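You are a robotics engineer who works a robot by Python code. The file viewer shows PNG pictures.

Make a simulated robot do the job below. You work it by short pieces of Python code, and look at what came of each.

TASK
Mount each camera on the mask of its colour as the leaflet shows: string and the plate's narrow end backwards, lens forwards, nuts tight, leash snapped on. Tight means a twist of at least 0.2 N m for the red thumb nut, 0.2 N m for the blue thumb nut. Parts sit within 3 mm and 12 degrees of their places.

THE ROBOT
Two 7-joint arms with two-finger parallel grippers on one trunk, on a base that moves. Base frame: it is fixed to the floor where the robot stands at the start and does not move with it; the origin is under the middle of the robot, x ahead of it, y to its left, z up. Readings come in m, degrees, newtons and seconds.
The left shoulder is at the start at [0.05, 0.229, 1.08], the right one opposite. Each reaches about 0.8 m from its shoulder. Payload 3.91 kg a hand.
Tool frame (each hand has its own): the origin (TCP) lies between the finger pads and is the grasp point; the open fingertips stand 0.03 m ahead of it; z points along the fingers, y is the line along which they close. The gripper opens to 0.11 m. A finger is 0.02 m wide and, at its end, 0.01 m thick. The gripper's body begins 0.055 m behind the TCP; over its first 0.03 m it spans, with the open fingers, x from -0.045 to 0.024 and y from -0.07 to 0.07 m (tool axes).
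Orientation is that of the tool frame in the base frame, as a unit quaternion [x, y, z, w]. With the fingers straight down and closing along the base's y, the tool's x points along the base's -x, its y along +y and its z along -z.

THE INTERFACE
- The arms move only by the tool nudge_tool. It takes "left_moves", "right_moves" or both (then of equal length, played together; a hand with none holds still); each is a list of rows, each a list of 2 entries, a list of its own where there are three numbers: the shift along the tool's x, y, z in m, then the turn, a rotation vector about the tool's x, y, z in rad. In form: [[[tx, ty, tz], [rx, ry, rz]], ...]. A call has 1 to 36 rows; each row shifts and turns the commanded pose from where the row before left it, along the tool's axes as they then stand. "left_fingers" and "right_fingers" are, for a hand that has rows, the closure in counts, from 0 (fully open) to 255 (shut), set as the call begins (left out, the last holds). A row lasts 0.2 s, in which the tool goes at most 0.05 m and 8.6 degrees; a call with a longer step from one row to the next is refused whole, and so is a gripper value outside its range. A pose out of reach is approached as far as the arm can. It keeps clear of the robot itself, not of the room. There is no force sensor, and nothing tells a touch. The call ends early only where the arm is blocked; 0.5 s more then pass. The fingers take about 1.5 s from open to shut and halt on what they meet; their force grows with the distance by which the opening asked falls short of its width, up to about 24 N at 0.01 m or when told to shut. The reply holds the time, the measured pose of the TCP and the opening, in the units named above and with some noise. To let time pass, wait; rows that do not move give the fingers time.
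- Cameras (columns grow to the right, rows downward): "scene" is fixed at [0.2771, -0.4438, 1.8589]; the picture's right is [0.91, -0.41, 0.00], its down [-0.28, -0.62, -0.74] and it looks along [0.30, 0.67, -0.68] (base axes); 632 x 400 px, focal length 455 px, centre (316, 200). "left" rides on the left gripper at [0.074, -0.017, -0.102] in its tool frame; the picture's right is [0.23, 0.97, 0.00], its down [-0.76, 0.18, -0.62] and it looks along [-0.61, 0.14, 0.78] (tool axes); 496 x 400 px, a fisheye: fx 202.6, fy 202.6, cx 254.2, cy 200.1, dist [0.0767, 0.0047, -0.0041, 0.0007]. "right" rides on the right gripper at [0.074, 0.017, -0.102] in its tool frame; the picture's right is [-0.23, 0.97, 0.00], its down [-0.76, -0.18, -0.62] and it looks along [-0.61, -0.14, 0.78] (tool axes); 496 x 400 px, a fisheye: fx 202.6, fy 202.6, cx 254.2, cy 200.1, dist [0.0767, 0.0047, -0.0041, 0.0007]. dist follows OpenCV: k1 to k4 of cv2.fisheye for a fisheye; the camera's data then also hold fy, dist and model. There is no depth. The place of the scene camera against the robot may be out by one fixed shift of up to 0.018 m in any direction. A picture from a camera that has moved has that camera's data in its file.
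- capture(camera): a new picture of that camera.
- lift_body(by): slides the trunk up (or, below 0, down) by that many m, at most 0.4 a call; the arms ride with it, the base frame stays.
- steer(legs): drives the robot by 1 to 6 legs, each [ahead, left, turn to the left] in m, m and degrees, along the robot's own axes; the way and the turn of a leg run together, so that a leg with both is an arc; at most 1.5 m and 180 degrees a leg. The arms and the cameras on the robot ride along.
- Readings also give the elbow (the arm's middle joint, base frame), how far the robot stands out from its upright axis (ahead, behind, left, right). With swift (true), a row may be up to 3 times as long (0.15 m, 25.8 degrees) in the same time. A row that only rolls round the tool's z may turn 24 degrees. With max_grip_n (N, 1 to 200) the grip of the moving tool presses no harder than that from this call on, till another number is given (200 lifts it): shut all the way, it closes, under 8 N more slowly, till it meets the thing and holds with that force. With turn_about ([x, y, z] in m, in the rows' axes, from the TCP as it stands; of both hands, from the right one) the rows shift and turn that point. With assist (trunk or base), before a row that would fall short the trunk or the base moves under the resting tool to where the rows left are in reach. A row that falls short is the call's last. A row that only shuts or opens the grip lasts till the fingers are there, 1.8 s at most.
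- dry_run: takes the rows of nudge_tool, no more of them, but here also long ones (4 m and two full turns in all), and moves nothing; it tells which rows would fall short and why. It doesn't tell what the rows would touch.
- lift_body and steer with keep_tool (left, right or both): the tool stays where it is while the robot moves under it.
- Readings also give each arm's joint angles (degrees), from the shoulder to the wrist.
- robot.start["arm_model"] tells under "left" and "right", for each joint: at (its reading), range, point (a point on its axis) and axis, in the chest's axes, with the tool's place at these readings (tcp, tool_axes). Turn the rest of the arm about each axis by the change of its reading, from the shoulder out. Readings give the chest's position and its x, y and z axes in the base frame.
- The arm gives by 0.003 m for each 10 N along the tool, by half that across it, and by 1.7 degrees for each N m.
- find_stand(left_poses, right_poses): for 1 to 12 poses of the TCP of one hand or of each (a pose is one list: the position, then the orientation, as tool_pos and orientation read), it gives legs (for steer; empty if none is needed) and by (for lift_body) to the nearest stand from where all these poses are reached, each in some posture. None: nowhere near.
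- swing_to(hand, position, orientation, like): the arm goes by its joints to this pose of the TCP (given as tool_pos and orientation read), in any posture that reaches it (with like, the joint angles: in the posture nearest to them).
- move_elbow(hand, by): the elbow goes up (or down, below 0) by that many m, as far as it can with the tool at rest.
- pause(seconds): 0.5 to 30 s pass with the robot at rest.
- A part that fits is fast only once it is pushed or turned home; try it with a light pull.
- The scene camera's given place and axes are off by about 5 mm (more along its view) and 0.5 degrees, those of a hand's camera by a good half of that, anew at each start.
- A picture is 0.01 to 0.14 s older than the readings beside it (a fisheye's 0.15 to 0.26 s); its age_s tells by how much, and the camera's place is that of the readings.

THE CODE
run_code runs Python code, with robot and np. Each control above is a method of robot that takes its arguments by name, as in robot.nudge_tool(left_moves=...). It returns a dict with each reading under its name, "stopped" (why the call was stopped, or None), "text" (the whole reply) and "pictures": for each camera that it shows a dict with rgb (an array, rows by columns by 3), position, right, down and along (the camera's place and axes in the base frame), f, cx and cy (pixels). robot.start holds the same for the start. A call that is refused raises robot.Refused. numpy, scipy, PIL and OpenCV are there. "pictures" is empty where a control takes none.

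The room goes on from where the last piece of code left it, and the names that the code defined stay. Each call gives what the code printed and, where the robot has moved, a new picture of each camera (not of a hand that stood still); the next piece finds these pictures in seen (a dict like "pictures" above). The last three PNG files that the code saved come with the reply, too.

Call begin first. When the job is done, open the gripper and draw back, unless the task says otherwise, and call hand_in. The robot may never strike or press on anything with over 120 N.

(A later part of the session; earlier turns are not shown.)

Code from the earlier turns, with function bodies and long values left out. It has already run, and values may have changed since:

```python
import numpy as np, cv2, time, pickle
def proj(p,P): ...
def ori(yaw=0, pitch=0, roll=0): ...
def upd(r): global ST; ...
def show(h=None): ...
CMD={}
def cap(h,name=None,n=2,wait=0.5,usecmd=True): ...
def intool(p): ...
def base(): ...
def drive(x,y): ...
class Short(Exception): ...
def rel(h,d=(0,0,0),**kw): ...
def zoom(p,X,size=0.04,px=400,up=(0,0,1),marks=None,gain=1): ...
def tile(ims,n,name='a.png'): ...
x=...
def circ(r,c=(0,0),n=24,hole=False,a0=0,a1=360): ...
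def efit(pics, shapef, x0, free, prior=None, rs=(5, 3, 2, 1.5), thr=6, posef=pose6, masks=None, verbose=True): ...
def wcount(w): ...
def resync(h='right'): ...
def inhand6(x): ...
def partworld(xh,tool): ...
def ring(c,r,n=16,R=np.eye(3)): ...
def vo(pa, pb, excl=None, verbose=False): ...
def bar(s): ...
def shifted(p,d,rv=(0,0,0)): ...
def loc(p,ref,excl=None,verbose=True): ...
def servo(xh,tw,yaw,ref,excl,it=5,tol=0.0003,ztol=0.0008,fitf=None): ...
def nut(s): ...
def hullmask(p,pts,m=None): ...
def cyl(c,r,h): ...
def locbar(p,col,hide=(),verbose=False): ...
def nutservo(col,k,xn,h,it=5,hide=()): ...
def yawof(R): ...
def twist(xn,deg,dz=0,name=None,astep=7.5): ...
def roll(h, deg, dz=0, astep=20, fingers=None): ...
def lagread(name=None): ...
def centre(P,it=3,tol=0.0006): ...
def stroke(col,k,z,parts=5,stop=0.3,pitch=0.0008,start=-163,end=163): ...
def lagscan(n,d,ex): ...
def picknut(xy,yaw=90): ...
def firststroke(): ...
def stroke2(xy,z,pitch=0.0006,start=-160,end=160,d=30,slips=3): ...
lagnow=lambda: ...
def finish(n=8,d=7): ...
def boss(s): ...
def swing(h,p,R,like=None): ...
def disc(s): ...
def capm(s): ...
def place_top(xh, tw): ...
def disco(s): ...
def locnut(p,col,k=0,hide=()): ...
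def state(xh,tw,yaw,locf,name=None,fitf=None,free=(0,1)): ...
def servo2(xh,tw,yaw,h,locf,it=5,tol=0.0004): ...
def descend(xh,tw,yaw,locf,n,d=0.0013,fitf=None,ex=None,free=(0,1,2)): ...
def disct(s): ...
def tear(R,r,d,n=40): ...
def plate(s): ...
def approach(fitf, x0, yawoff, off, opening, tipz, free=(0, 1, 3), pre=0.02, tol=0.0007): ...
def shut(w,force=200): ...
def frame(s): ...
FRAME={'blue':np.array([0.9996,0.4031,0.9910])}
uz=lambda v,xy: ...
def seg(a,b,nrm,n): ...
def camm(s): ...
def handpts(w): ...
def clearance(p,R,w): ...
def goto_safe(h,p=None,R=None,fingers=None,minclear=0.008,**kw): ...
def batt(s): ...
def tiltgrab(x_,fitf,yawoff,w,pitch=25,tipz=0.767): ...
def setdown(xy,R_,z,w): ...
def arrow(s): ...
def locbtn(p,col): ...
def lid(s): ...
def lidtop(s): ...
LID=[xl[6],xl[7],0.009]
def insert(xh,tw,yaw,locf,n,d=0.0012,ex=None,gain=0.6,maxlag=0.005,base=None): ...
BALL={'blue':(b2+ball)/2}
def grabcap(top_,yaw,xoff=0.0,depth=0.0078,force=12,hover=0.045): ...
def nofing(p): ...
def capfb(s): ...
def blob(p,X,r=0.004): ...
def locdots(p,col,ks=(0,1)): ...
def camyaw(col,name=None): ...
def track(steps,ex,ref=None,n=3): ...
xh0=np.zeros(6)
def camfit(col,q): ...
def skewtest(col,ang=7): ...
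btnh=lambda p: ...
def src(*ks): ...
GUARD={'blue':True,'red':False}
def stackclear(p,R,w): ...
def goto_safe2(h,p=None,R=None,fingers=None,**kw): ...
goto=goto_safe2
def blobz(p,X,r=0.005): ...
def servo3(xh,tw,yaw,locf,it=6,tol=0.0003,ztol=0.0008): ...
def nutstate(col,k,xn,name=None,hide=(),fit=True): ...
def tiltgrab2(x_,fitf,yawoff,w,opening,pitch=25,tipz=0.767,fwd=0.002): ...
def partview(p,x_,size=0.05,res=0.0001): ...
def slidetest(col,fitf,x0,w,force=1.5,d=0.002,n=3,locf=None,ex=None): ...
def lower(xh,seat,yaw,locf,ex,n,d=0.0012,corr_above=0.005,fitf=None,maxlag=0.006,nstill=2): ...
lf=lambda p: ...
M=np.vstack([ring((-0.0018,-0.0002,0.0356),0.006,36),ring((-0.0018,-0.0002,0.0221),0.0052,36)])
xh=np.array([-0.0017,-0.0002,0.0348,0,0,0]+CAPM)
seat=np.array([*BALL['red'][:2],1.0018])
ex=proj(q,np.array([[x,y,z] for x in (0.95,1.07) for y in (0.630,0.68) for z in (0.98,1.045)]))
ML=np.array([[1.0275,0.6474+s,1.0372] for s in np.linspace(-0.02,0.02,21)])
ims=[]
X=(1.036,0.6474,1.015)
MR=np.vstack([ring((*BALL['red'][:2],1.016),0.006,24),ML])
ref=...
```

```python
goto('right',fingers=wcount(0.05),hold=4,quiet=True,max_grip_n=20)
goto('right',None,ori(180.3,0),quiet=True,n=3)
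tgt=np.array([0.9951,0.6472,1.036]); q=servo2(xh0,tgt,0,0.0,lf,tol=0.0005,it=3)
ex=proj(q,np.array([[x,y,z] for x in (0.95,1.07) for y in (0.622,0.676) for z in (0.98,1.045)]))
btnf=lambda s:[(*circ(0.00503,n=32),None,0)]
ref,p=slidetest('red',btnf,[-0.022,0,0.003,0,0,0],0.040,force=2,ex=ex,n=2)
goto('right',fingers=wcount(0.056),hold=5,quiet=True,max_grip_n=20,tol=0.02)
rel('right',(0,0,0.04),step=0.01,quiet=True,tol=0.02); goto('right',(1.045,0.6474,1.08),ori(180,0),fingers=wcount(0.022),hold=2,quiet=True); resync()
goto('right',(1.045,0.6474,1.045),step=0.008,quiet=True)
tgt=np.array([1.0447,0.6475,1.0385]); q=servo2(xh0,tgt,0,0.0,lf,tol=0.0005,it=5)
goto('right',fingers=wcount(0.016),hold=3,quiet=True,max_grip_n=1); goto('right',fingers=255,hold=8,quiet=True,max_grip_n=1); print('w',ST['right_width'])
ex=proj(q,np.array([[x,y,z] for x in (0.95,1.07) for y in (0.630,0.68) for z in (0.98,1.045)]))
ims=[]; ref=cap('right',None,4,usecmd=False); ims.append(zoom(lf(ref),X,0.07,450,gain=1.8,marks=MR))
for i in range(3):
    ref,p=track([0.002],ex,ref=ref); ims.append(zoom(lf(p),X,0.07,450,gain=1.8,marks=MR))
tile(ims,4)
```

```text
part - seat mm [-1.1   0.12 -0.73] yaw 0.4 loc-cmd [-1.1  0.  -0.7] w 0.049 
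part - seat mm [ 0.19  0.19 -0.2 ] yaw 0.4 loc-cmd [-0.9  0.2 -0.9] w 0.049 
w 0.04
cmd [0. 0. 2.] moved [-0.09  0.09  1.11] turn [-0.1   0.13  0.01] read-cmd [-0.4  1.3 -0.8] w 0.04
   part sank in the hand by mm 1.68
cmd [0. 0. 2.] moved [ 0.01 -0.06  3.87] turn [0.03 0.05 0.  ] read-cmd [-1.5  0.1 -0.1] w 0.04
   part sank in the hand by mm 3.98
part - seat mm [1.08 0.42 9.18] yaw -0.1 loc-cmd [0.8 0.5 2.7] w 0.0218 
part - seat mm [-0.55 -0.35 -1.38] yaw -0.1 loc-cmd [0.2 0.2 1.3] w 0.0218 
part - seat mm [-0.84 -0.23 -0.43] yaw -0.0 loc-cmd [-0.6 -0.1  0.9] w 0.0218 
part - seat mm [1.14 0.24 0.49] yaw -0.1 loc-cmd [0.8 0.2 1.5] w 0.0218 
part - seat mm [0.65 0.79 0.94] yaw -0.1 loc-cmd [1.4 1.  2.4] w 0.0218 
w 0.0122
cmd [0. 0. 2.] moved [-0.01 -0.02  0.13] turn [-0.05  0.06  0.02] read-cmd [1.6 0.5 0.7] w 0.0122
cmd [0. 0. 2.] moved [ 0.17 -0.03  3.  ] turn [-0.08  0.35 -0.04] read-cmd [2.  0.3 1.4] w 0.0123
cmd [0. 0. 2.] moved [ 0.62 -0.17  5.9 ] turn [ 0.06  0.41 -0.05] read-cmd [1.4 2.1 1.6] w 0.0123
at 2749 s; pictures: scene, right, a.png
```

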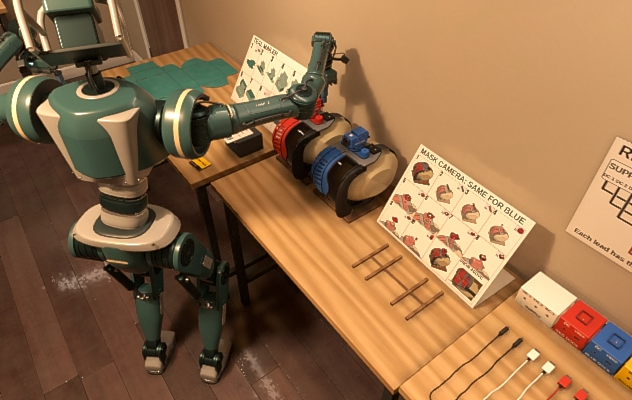

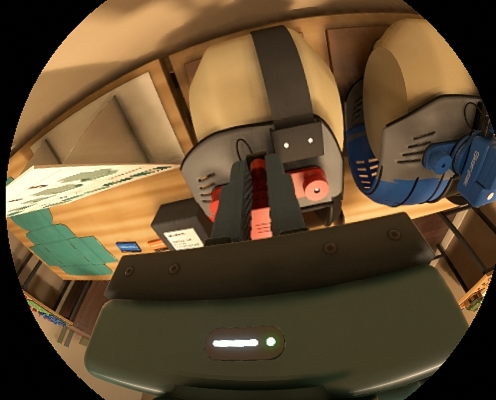

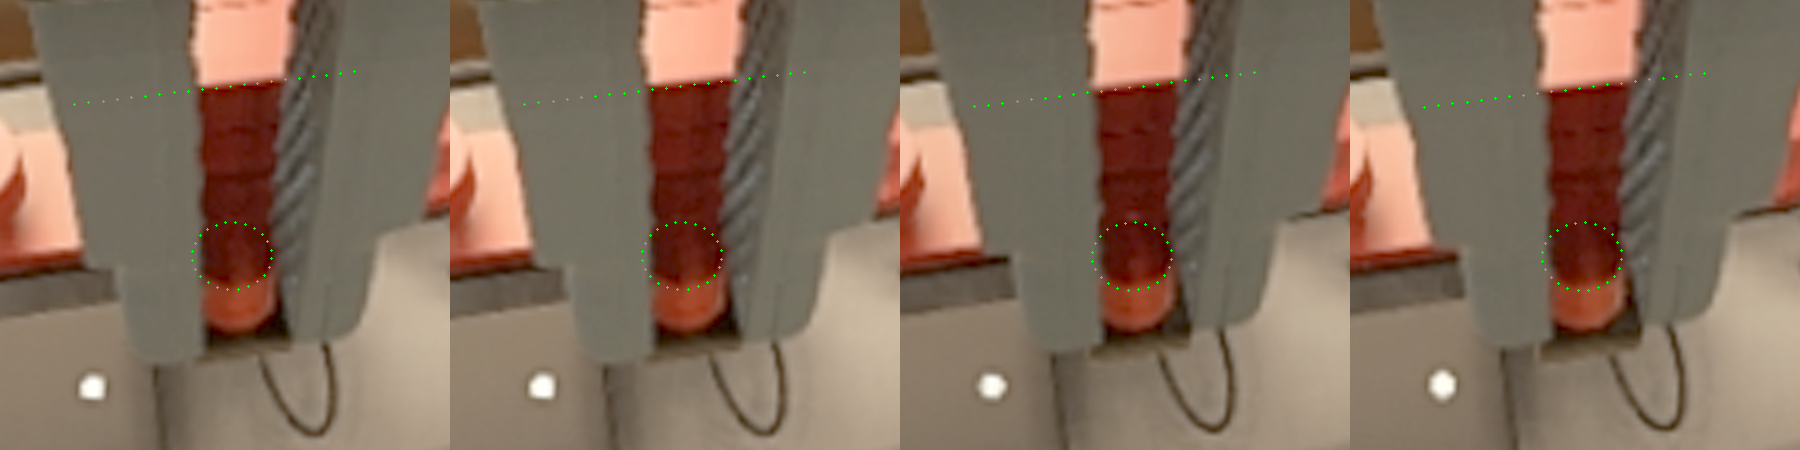

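```python
r=goto('right',fingers=wcount(0.03),hold=5,max_grip_n=20,tol=0.02)
r=rel('right',(0.002,0,0.04))
r=rel('right',(0,0,0.04))
print(r['text'][:1500] if isinstance(r,dict) and 'text' in r else r)
```

```text
right at [1.0454 0.65   1.0446] ypr [180.   -0.1   0.2] err [1.4 2.8 1.6] [0.1 0.1 0.1] w 0.0297
right at [1.0466 0.6474 1.0846] ypr [180.   -0.1   0.2] err [0.7 0.1 1.6] [0.1 0.1 0.1] w 0.0297
right at [1.0488 0.6472 1.1252] ypr [179.9  -0.1   0.4] err [ 2.8 -0.   2.2] [-0.1  0.1 -0.1] w 0.0297
time: 2752.2
left_tool_pos: [0.0056, 1.2222, 1.0871]
left_orientation: [-0.477, 0.879, 0.0, -0.001]
left_width: 0.1098
left_joint angles: [32.1, 77.6, -9.8, 108.5, 86.8, -114.9, 22.3]
left_elbow: [-0.2085, 1.0519, 1.1521]
right_tool_pos: [0.8868, 0.8558, 1.1252]
right_orientation: [0.994, 0.106, 0.001, 0.003]
right_width: 0.0297
right_joint angles: [93.2, 52.2, -69.0, 52.0, 76.2, -109.7, -137.5]
right_elbow: [0.7073, 0.6345, 1.218]
right joints allow a turn about the tool's z of: [310.0, -30.0]
trunk travel left (down, up): [-0.42, 0.083]
robot x, y, heading: [0.1813, 0.6746, 56.9]
stands out: [0.599, 0.295, 0.595, 0.583]
chest position: [0.1804, 0.6744, 1.2008]
chest axes: [[0.5449, 0.8385, -0.0006], [-0.8385, 0.5449, 0.0001], [0.0004, 0.0005, 1.0]]
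at 2752 s; pictures: scene, right
```

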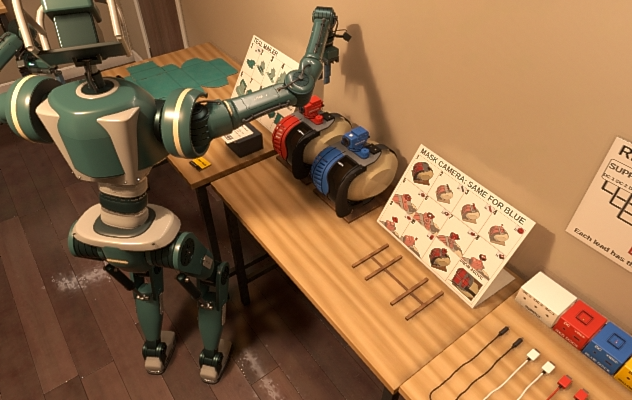

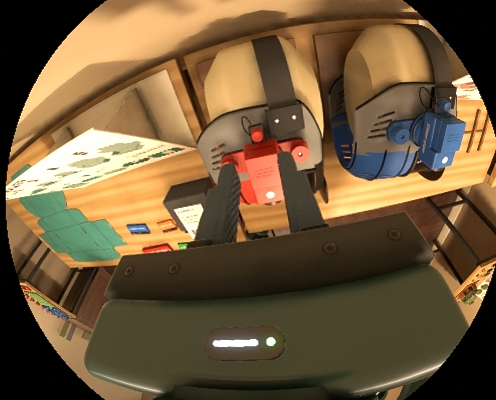

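```python
import inspect
r=goto('right',fingers=0,hold=6,max_grip_n=200,tol=0.02)
p=cap('right',None,3)
try:
    print(camfit('red',locdots(p,'red')))
except Exception as e:
    print('err',e)
from PIL import Image
im=Image.fromarray(p['rgb'].astype(np.uint8)).crop((170,20,496,230)).resize((1630,1050),Image.LANCZOS); im.save('z.png')
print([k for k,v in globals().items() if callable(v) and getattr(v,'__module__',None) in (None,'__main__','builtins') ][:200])
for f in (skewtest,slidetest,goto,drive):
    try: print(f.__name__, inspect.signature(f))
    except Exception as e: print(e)
```

```text
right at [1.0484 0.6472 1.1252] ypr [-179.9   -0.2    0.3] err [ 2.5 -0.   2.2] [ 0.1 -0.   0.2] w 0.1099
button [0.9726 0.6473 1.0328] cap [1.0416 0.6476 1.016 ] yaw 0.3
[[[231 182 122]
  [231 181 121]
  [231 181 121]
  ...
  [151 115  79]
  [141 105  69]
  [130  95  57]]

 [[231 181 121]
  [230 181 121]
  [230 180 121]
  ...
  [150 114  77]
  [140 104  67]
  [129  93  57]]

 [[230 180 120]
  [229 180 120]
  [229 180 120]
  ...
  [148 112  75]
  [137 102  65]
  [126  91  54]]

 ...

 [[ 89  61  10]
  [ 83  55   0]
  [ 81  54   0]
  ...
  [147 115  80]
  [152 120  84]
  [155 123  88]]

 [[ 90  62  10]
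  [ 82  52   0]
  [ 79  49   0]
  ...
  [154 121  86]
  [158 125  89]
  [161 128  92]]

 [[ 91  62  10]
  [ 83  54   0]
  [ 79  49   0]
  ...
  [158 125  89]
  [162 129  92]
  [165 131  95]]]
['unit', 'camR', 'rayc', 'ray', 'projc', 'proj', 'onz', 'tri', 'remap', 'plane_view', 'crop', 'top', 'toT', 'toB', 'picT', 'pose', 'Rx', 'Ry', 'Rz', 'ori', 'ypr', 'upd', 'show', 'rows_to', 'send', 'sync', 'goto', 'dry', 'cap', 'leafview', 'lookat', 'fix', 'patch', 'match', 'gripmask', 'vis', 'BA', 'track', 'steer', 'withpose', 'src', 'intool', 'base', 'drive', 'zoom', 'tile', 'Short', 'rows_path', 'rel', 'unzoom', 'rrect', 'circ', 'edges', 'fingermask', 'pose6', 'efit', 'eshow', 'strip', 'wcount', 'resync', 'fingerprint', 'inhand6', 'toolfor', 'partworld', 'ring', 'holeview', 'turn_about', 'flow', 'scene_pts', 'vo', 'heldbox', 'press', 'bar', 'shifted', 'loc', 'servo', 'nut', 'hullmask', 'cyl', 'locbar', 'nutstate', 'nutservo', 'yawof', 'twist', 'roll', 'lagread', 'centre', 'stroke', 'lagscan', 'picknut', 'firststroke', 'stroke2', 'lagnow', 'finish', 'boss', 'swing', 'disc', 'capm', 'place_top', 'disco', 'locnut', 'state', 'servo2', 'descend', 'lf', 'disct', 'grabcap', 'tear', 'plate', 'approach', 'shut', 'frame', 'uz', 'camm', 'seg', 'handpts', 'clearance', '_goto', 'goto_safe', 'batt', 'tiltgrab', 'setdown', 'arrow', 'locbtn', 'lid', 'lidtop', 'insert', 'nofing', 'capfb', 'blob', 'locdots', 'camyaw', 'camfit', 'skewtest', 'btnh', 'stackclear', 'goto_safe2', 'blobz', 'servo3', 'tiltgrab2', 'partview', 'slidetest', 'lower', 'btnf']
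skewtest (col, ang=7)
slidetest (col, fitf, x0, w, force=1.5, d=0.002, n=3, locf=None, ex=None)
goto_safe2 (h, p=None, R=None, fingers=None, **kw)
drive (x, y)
at 2755 s; pictures: scene, right, z.png
```

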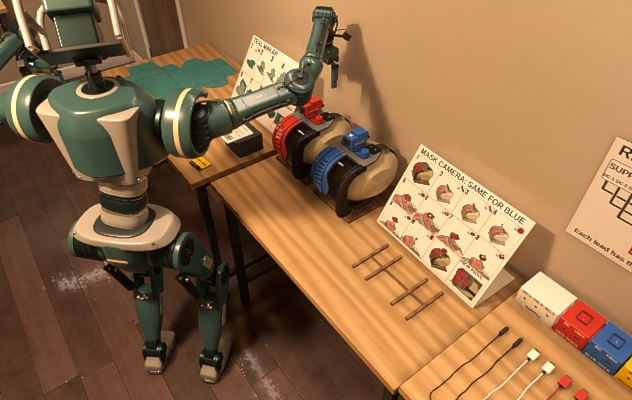

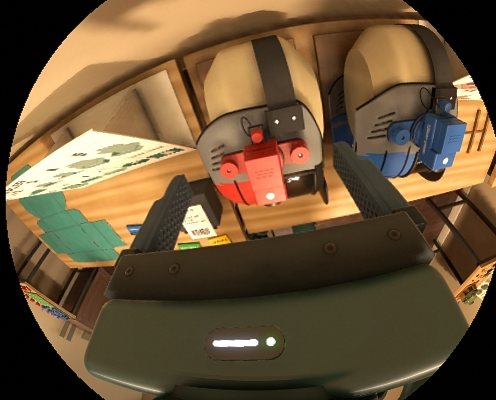

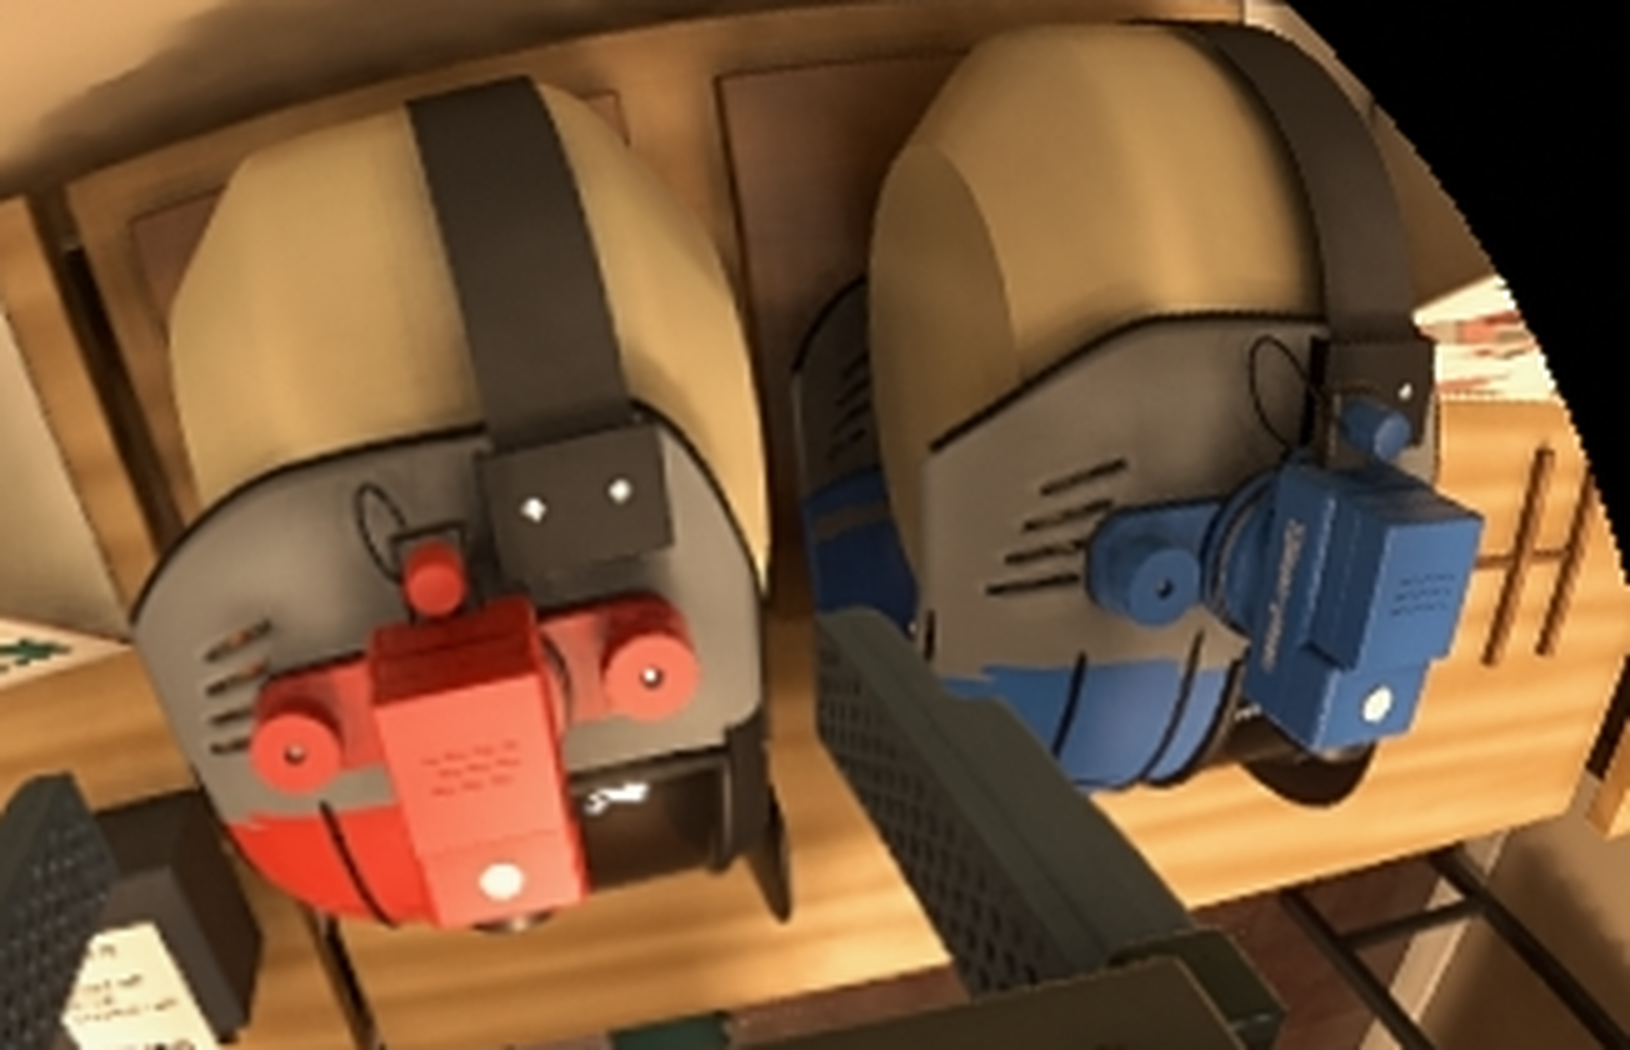

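```python
import dis
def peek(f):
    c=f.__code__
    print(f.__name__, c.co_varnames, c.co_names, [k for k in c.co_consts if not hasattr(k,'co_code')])
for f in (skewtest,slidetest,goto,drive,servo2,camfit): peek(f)
out=[]
for ins in dis.get_instructions(skewtest):
    if ins.opname.startswith(('LOAD','STORE','BINARY','CALL','KW')): out.append((ins.positions.lineno if hasattr(ins,'positions') and ins.positions else ins.starts_line, ins.argrepr))
from itertools import groupby
for k,g in groupby(out,key=lambda t:t[0]): print(k,' '.join(a for _,a in g if a))
out=[]
for ins in dis.get_instructions(slidetest):
    if ins.opname.startswith(('LOAD','STORE','BINARY','CALL','KW')): out.append((ins.positions.lineno if hasattr(ins,'positions') and ins.positions else ins.starts_line, ins.argrepr))
for k,g in groupby(out,key=lambda t:t[0]): print(k,' '.join(a for _,a in g if a))
print(LID, GUARD)
```

```text
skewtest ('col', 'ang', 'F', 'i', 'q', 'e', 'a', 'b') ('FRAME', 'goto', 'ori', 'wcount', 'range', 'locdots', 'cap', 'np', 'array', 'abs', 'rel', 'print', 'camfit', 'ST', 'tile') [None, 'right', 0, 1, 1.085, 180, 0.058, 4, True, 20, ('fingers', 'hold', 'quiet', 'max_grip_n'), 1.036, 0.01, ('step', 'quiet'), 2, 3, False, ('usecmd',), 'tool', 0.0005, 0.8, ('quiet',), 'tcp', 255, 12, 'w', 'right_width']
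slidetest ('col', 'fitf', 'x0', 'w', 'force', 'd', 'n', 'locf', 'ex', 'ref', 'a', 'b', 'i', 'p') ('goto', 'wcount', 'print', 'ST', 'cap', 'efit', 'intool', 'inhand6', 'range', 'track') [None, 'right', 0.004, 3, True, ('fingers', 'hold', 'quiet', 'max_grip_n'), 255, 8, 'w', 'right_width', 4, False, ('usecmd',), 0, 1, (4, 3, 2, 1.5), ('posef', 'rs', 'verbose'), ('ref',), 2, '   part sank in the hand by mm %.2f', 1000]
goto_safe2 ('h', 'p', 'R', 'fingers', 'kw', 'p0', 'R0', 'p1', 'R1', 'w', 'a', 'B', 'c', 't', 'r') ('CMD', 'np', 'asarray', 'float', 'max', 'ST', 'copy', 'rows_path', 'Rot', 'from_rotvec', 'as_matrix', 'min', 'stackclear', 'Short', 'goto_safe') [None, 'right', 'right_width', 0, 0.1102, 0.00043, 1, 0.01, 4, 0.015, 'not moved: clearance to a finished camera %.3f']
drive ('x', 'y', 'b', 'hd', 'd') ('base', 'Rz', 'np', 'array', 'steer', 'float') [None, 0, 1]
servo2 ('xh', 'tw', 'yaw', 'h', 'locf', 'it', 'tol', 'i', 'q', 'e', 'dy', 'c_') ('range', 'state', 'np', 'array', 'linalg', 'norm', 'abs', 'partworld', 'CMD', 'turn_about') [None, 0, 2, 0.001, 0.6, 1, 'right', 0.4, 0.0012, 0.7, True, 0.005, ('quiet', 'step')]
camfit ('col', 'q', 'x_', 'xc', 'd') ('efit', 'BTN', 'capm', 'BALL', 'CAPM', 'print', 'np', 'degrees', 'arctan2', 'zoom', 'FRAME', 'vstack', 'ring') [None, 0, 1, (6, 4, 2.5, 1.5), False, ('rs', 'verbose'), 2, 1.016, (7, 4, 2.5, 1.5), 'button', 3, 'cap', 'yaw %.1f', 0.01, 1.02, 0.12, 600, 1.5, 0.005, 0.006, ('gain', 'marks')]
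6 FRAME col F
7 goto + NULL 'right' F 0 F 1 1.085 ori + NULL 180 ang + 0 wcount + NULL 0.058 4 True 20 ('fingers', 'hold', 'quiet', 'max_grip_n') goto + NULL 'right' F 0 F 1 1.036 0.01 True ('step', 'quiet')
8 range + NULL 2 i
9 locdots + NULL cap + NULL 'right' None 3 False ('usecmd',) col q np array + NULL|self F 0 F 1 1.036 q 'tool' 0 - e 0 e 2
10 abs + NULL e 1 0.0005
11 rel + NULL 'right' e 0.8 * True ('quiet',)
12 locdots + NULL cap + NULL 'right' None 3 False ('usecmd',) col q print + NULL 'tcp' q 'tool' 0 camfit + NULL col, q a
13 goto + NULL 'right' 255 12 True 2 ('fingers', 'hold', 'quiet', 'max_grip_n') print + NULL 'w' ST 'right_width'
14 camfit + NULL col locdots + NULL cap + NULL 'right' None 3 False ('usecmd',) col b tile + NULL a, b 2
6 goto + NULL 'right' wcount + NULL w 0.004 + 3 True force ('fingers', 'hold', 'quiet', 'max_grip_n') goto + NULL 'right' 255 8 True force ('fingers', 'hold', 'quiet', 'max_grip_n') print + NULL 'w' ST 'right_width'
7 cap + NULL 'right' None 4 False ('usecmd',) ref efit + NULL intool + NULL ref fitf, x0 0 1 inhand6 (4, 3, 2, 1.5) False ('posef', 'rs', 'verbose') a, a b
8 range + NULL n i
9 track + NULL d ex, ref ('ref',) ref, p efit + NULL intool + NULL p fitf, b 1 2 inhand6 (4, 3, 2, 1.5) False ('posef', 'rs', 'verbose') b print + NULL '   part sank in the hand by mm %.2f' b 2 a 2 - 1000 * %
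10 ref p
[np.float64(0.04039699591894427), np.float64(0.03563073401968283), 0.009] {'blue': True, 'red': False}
at 2755 s; pictures: none, as the robot has not moved
```

```python
skewtest('red')
r=goto('right',fingers=wcount(0.07),hold=5,max_grip_n=20,tol=0.02)
r=rel('right',(0,0,0.05))
r=goto('right',(FRAME['red'][0],FRAME['red'][1],1.12),ori(180,0))
_=camfit('red',locdots(cap('right',None,3),'red'))
```

```text
tcp [0.9948 0.6474 1.037 ]
button [0.9731 0.6474 1.0328] cap [1.0419 0.6475 1.016 ] yaw 0.1
w 0.0423
button [0.9725 0.6474 1.0328] cap [1.0415 0.6481 1.016 ] yaw 0.6
right at [0.9958 0.6476 1.0371] ypr [-173.2   -0.1    0. ] err [1.4 1.4 1.1] [-0.  -0.1 -0.2] w 0.0702
right at [0.9968 0.6465 1.0863] ypr [-173.2   -0.1    0. ] err [2.4 0.2 0.3] [-0.  -0.1 -0.2] w 0.0702
right at [0.9966 0.6461 1.1211] ypr [-179.8   -0.1    0. ] err [ 1.5 -1.2  1.1] [-0.  -0.1  0.2] w 0.0702
button [0.9731 0.647  1.0328] cap [1.0417 0.6476 1.016 ] yaw 0.5
at 2769 s; pictures: scene, right, a.png
```

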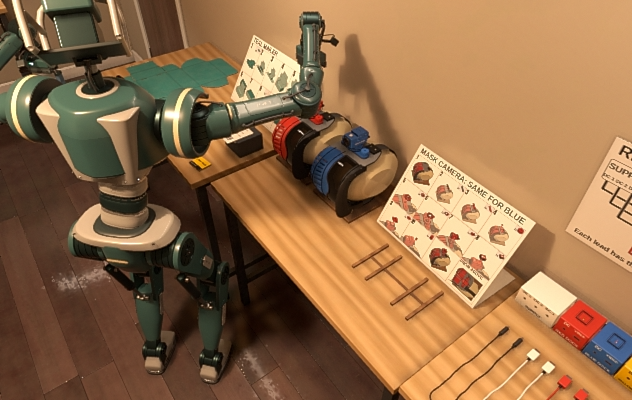

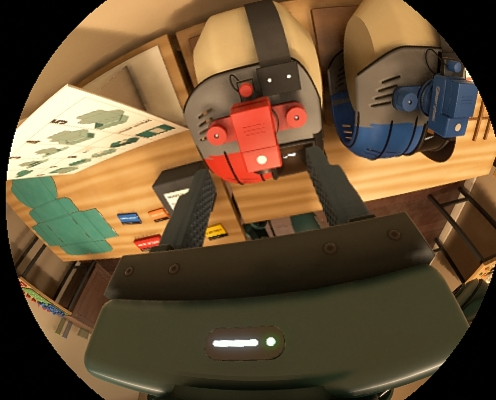

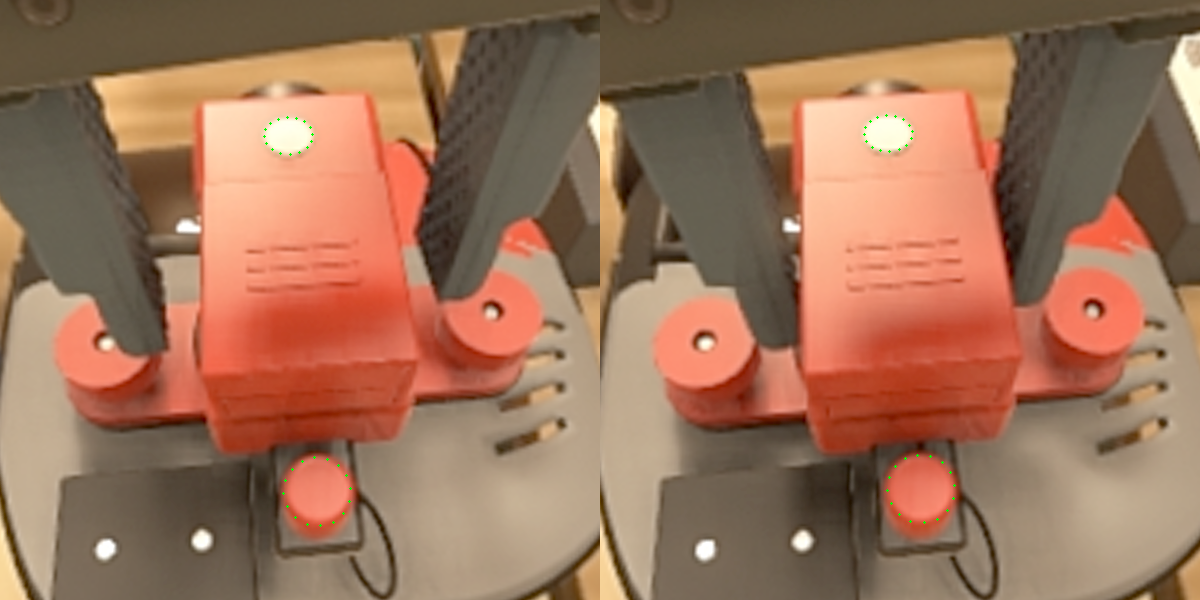

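```python
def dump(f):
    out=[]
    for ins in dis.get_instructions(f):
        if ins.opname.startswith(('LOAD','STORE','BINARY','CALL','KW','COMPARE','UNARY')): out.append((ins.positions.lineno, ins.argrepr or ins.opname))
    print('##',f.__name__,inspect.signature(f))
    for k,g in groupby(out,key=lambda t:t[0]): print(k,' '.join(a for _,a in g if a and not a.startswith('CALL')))
for f in (track,lidtop,nofing): dump(f)
GUARD['red']=True
try:
    r=goto('right',(0.78,0.62,1.13),ori(180,0))
    r=goto('right',(0.78,0.60,1.13),ori(90,0))
    r=goto('right',(0.78,0.60,1.13),ori(0,0))
    print(r['text'][-700:])
except Short as e: print('short',e)
```

```text
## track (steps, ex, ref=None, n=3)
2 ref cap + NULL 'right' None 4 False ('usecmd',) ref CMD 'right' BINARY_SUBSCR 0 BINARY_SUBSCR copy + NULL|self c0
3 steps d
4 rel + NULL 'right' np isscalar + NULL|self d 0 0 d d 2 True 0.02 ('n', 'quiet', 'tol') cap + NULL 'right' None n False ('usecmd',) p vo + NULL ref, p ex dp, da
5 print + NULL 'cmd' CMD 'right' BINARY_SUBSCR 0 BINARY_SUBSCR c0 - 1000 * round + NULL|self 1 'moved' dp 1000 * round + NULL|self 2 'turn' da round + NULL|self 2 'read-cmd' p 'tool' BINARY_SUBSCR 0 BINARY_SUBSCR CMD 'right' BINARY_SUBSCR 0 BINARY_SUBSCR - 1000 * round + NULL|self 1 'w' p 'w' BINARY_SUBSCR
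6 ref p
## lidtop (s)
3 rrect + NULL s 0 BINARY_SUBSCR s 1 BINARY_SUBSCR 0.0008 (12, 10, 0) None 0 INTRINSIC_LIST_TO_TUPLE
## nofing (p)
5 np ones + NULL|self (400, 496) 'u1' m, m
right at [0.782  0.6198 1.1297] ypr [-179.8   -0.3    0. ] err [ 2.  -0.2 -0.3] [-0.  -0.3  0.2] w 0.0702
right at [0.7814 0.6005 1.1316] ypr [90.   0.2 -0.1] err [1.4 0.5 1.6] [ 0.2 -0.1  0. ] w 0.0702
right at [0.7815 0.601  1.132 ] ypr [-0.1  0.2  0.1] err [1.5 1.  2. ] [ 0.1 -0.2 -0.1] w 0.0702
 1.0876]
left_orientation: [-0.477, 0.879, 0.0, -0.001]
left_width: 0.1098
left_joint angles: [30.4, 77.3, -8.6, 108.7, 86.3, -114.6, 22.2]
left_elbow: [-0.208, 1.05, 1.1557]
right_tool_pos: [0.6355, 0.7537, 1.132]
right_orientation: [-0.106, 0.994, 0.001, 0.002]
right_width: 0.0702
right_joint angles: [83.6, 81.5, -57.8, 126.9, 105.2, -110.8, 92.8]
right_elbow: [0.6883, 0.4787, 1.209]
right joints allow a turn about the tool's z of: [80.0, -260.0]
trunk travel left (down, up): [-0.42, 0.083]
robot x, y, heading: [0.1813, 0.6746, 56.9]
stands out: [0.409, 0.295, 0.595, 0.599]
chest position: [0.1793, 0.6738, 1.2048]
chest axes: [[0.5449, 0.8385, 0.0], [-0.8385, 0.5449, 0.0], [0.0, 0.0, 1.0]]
at 2777 s; pictures: scene, right
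```

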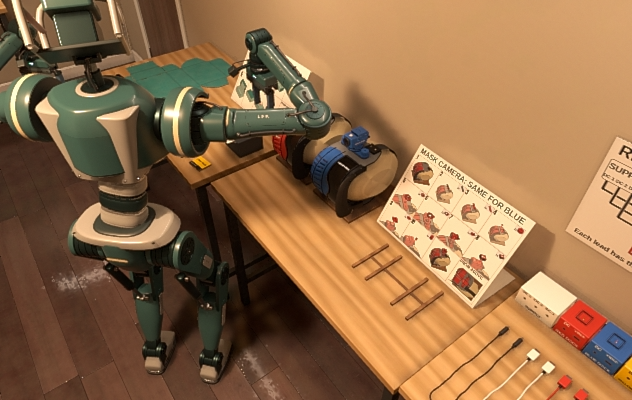

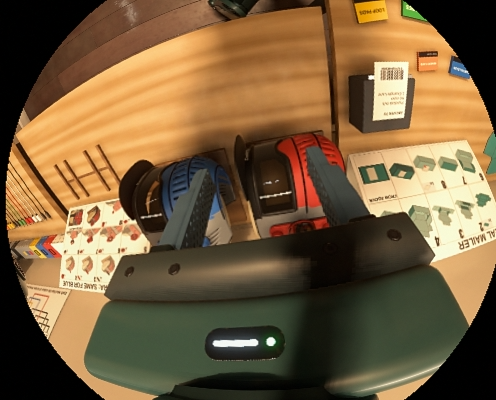

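```python
r=drive(0.32,0.38)
print(base())
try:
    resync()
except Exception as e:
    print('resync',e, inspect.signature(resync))
show('right') if 'h' in inspect.signature(show).parameters else show()
print(CMD['right'][0], FRAME)
```

```text
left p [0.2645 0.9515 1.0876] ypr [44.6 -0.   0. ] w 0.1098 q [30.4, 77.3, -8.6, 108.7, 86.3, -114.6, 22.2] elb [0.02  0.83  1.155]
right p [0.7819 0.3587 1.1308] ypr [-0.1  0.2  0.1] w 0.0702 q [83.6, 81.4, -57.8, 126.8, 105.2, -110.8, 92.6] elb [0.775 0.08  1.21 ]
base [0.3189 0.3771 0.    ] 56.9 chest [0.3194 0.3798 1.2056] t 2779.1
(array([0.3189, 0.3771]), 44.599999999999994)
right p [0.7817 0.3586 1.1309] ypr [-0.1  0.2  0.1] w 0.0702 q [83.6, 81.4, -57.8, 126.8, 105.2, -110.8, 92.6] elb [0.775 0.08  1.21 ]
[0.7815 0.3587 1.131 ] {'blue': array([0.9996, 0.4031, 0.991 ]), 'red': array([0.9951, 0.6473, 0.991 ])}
at 2780 s; pictures: scene, right, left
```

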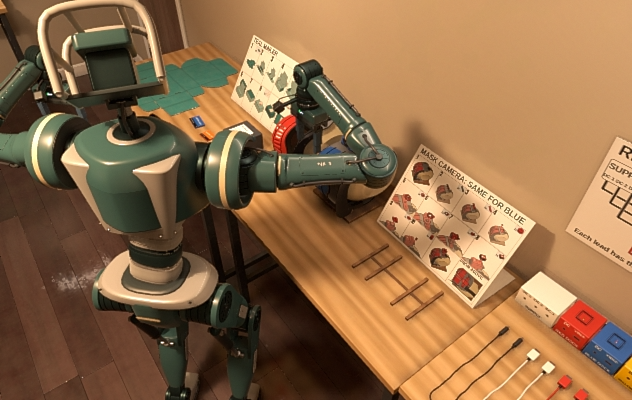

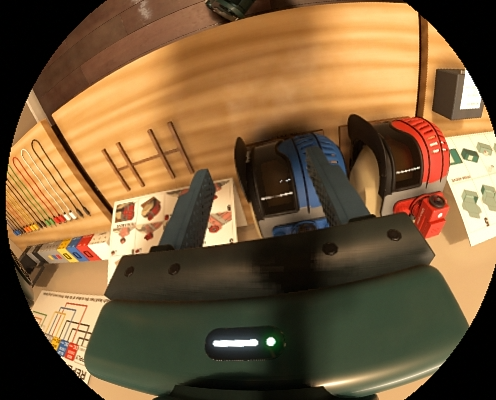

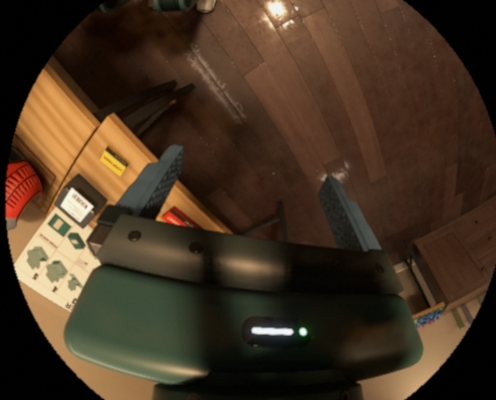

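```python
GUARD['blue']=False
r=goto('right',(1.0,0.403,1.13),ori(0,0),fingers=wcount(0.06),max_grip_n=20)
r=goto('right',(1.012,0.4028,1.09),ori(0,0))
p=cap('right',None,3)
dump(locbtn); dump(vo)
try:
    q=locbtn(p,'blue'); print(q['tool'][0], p['tool'][0])
except Exception as e: print('err',e)
im=Image.fromarray(p['rgb'].astype(np.uint8)).crop((150,60,370,250)).resize((1320,1140),Image.LANCZOS); im.save('z.png')
```

```text
right at [1.0005 0.4053 1.1301] ypr [-0.1 -0.2  0. ] err [0.5 2.3 0.1] [ 0.   0.2 -0.1] w 0.0594
right at [1.0113 0.4059 1.0908] ypr [-0.1 -0.1  0.1] err [-0.7  3.1  0.8] [ 0.1  0.1 -0.1] w 0.0594
## locbtn (p, col)
5 efit + NULL p <code object <lambda> at 0x7f5cb7ac9b60, file "code106", line 5> BTN col BINARY_SUBSCR 0 0 0 0 1 (4, 2.5, 1.5) False ('rs', 'verbose') x
6 shifted + NULL p BTN col BINARY_SUBSCR x None 3 BINARY_SLICE -
## vo (pa, pb, excl=None, verbose=False)
18 fingermask + NULL pa fingermask + NULL pb & m
19 excl cv2 fillConvexPoly + NULL|self m cv2 convexHull + NULL|self np round + NULL|self excl astype + NULL|self 'i4' 0
20 cv2 erode + NULL|self m np ones + NULL|self (13, 13) 'u1' m
21 pa pb p p cv2 cvtColor + NULL|self p 'rgb' BINARY_SUBSCR cv2 COLOR_RGB2GRAY p ga, gb
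22 np clip + NULL|self gb, ga m 0 > BINARY_SUBSCR mean + NULL|self gb, m 0 > BINARY_SUBSCR mean + NULL|self / * 0 255 astype + NULL|self 'u1' gb
23 cv2 goodFeaturesToTrack + NULL|self ga 300 0.003 5 m 5 ('mask', 'blockSize') None None 0 BINARY_SUBSCR uv
24 scene_pts + NULL pa, uv astype + NULL|self float X np isnan + NULL|self X None None 0 BINARY_SUBSCR UNARY_INVERT k, uv k BINARY_SUBSCR X k BINARY_SUBSCR uv X
25 proj + NULL pb X astype + NULL|self 'f4' g
26 cv2 calcOpticalFlowPyrLK + NULL|self ga, gb uv None None None BINARY_SUBSCR g None None None BINARY_SUBSCR copy + NULL|self (11, 11) 0 cv2 OPTFLOW_USE_INITIAL_FLOW (3, 50, 0.001) ('winSize', 'maxLevel', 'flags', 'criteria') u2 st, err
27 st None None 0 BINARY_SUBSCR 0 > err None None 0 BINARY_SUBSCR 12 < & k u2 k 0 BINARY_SUBSCR u2 X k BINARY_SUBSCR X
28 X pb u2 <code object res at 0x7f5cb86cafa0, file "<string>", line 28> res
29 least_squares + NULL res np zeros + NULL|self 6 'cauchy' ('loss',) s
30 s x 0.001 * x pb 'tool' BINARY_SUBSCR 0 BINARY_SUBSCR x 3 None BINARY_SLICE + P Rot from_rotvec + NULL|self x None 3 BINARY_SLICE as_matrix + NULL|self pb 'tool' BINARY_SUBSCR 1 BINARY_SUBSCR @ R
31 verbose print + NULL 'vo n' len + NULL X int + NULL X None None 2 BINARY_SUBSCR 0.9 > sum + NULL|self 'med px %.2f' np median + NULL|self abs + NULL s fun 0.12 * %
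32 P pa 'tool' BINARY_SUBSCR 0 BINARY_SUBSCR - np degrees + NULL|self Rot from_matrix + NULL|self R pa 'tool' BINARY_SUBSCR 1 BINARY_SUBSCR T @ as_rotvec + NULL|self
21 p
[1.0125 0.4049 1.0913] [1.0119 0.4052 1.0913]
at 2784 s; pictures: scene, right, z.png
```

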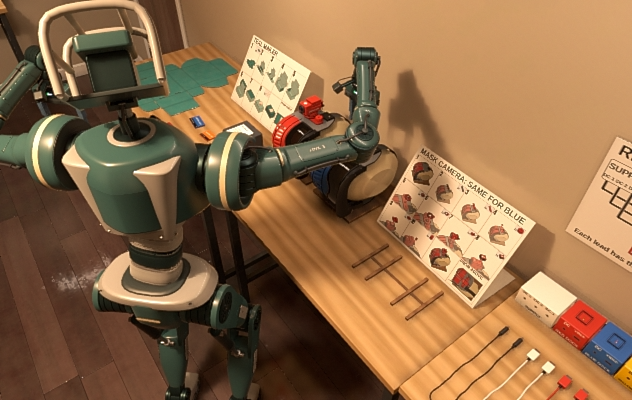

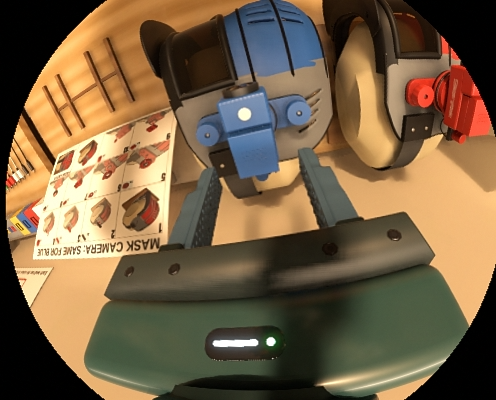

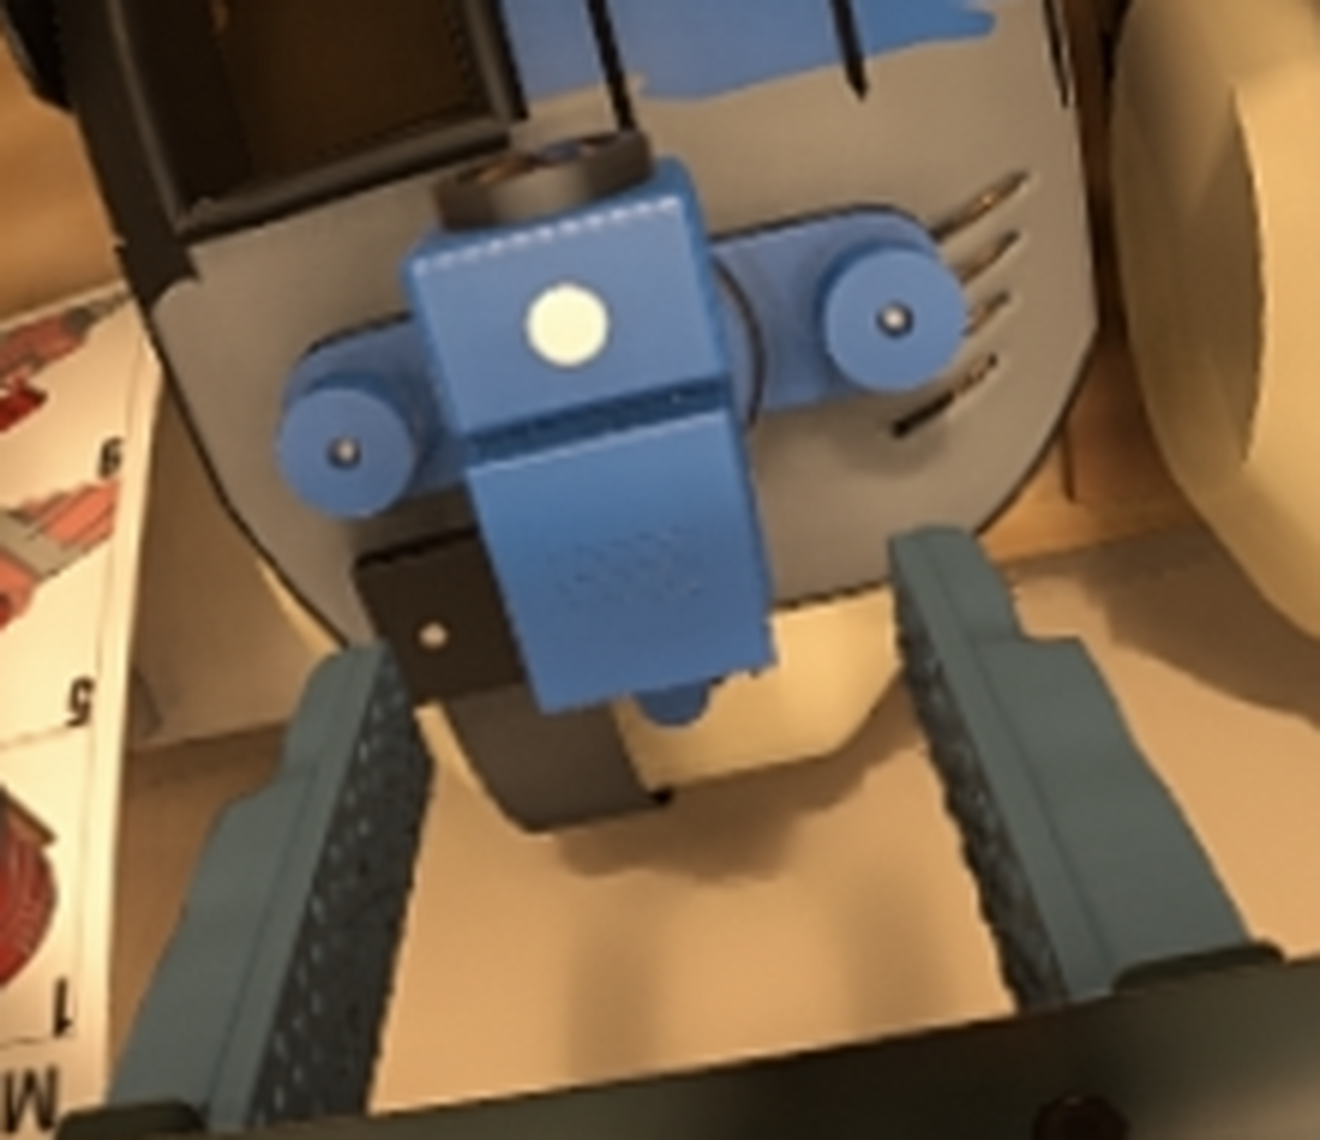

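```python
tg=np.array([1.012,0.4028,1.0605])
q=locbtn(cap('right',None,3,usecmd=False),'blue'); e=tg-q['tool'][0]; print(q['tool'][0],e)
r=rel('right',(e[0],e[1],-0.015))
q=locbtn(cap('right',None,3,usecmd=False),'blue'); e=tg-q['tool'][0]; print(q['tool'][0],e)
r=rel('right',e)
for i in range(2):
    q=locbtn(cap('right',None,3,usecmd=False),'blue'); e=tg-q['tool'][0]; print(q['tool'][0],e)
    if abs(e).max()>0.0005: r=rel('right',e*0.8,quiet=True)
p=cap('right',None,3,usecmd=False)
x=efit(intool(p),lidtop,[0,0,0.0235,180,0,0]+list(LID),[0,1,2],posef=inhand6,rs=(4,3,2,1.5),verbose=False)
print(np.round(x,4))
im=Image.fromarray(p['rgb'].astype(np.uint8)).crop((150,60,370,250)).resize((1320,1140),Image.LANCZOS); im.save('z.png')
```

```text
[1.0125 0.4049 1.0911] [-0.0005 -0.0021 -0.0306]
right at [1.0106 0.403  1.0756] ypr [-0.  -0.1  0.1] err [-0.9  2.2  0.6] [ 0.1  0.1 -0. ] w 0.0594
[1.0117 0.4027 1.0758] [ 0.0003  0.0001 -0.0153]
right at [1.0113 0.4026 1.0596] ypr [-0.   0.   0.2] err [-0.6  1.8 -0.1] [ 0.2 -0.  -0. ] w 0.0594
[1.0119 0.4026 1.0594] [0.0001 0.0002 0.0011]
[1.0118 0.4026 1.061 ] [ 0.0002  0.0002 -0.0005]
Traceback (most recent call last):
  File "code259", line 10, in <module>
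    x=efit(intool(p),lidtop,[0,0,0.0235,180,0,0]+list(LID),[0,1,2],posef=inhand6,rs=(4,3,2,1.5),verbose=False)
TypeError: string indices must be integers, not 'str'
at 2788 s; pictures: scene, right
```

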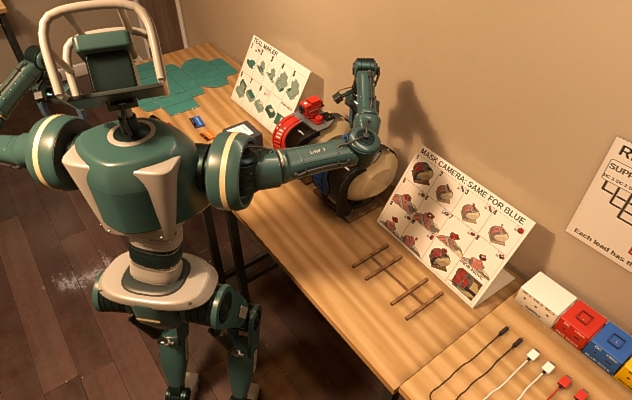

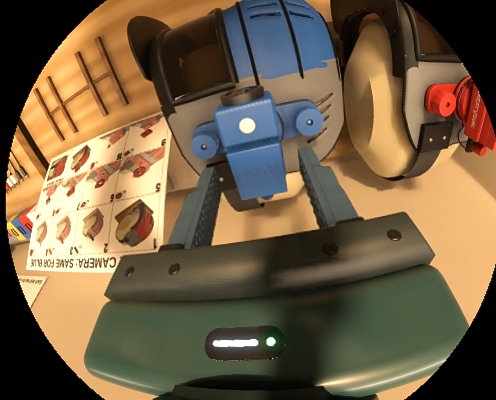

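```python
p=cap('right',None,3,usecmd=False)
x0=[0,0,0.0235,180,0,0]+list(LID)
x=efit([intool(p)],lidtop,x0,[0,1,2],posef=inhand6,rs=(4,3,2,1.5),verbose=False)
print(np.round(x,4))
ex=np.array([[205,120],[290,110],[320,230],[200,245]],float)
ref,p2=slidetest('blue',lidtop,x0,0.036,ex=ex)
ims=[Image.fromarray(a['rgb'].astype(np.uint8)).crop((180,70,330,230)).resize((900,960),Image.LANCZOS) for a in (ref,p2)]
W=Image.new('RGB',(1800,960)); W.paste(ims[0],(0,0)); W.paste(ims[1],(900,0)); W.save('z.png')
```

```text
[ -0.0002   0.0004   0.0234 180.       0.       0.       0.0404   0.0356   0.009 ]
w 0.0361
cmd [0. 0. 2.] moved [ 0.09 -0.01  1.74] turn [ 0.02  0.03 -0.01] read-cmd [0.5 1.9 0. ] w 0.036
   part sank in the hand by mm 2.01
cmd [0. 0. 2.] moved [ 0.37 -0.04  3.91] turn [ 0.04  0.06 -0.  ] read-cmd [ 0.2  0.9 -0.6] w 0.0362
   part sank in the hand by mm 4.60
cmd [0. 0. 2.] moved [-0.42 -0.16  7.73] turn [ 0.09 -0.02 -0.  ] read-cmd [-1.2  1.   1.7] w 0.0352
   part sank in the hand by mm 6.95
at 2799 s; pictures: scene, right, z.png
```

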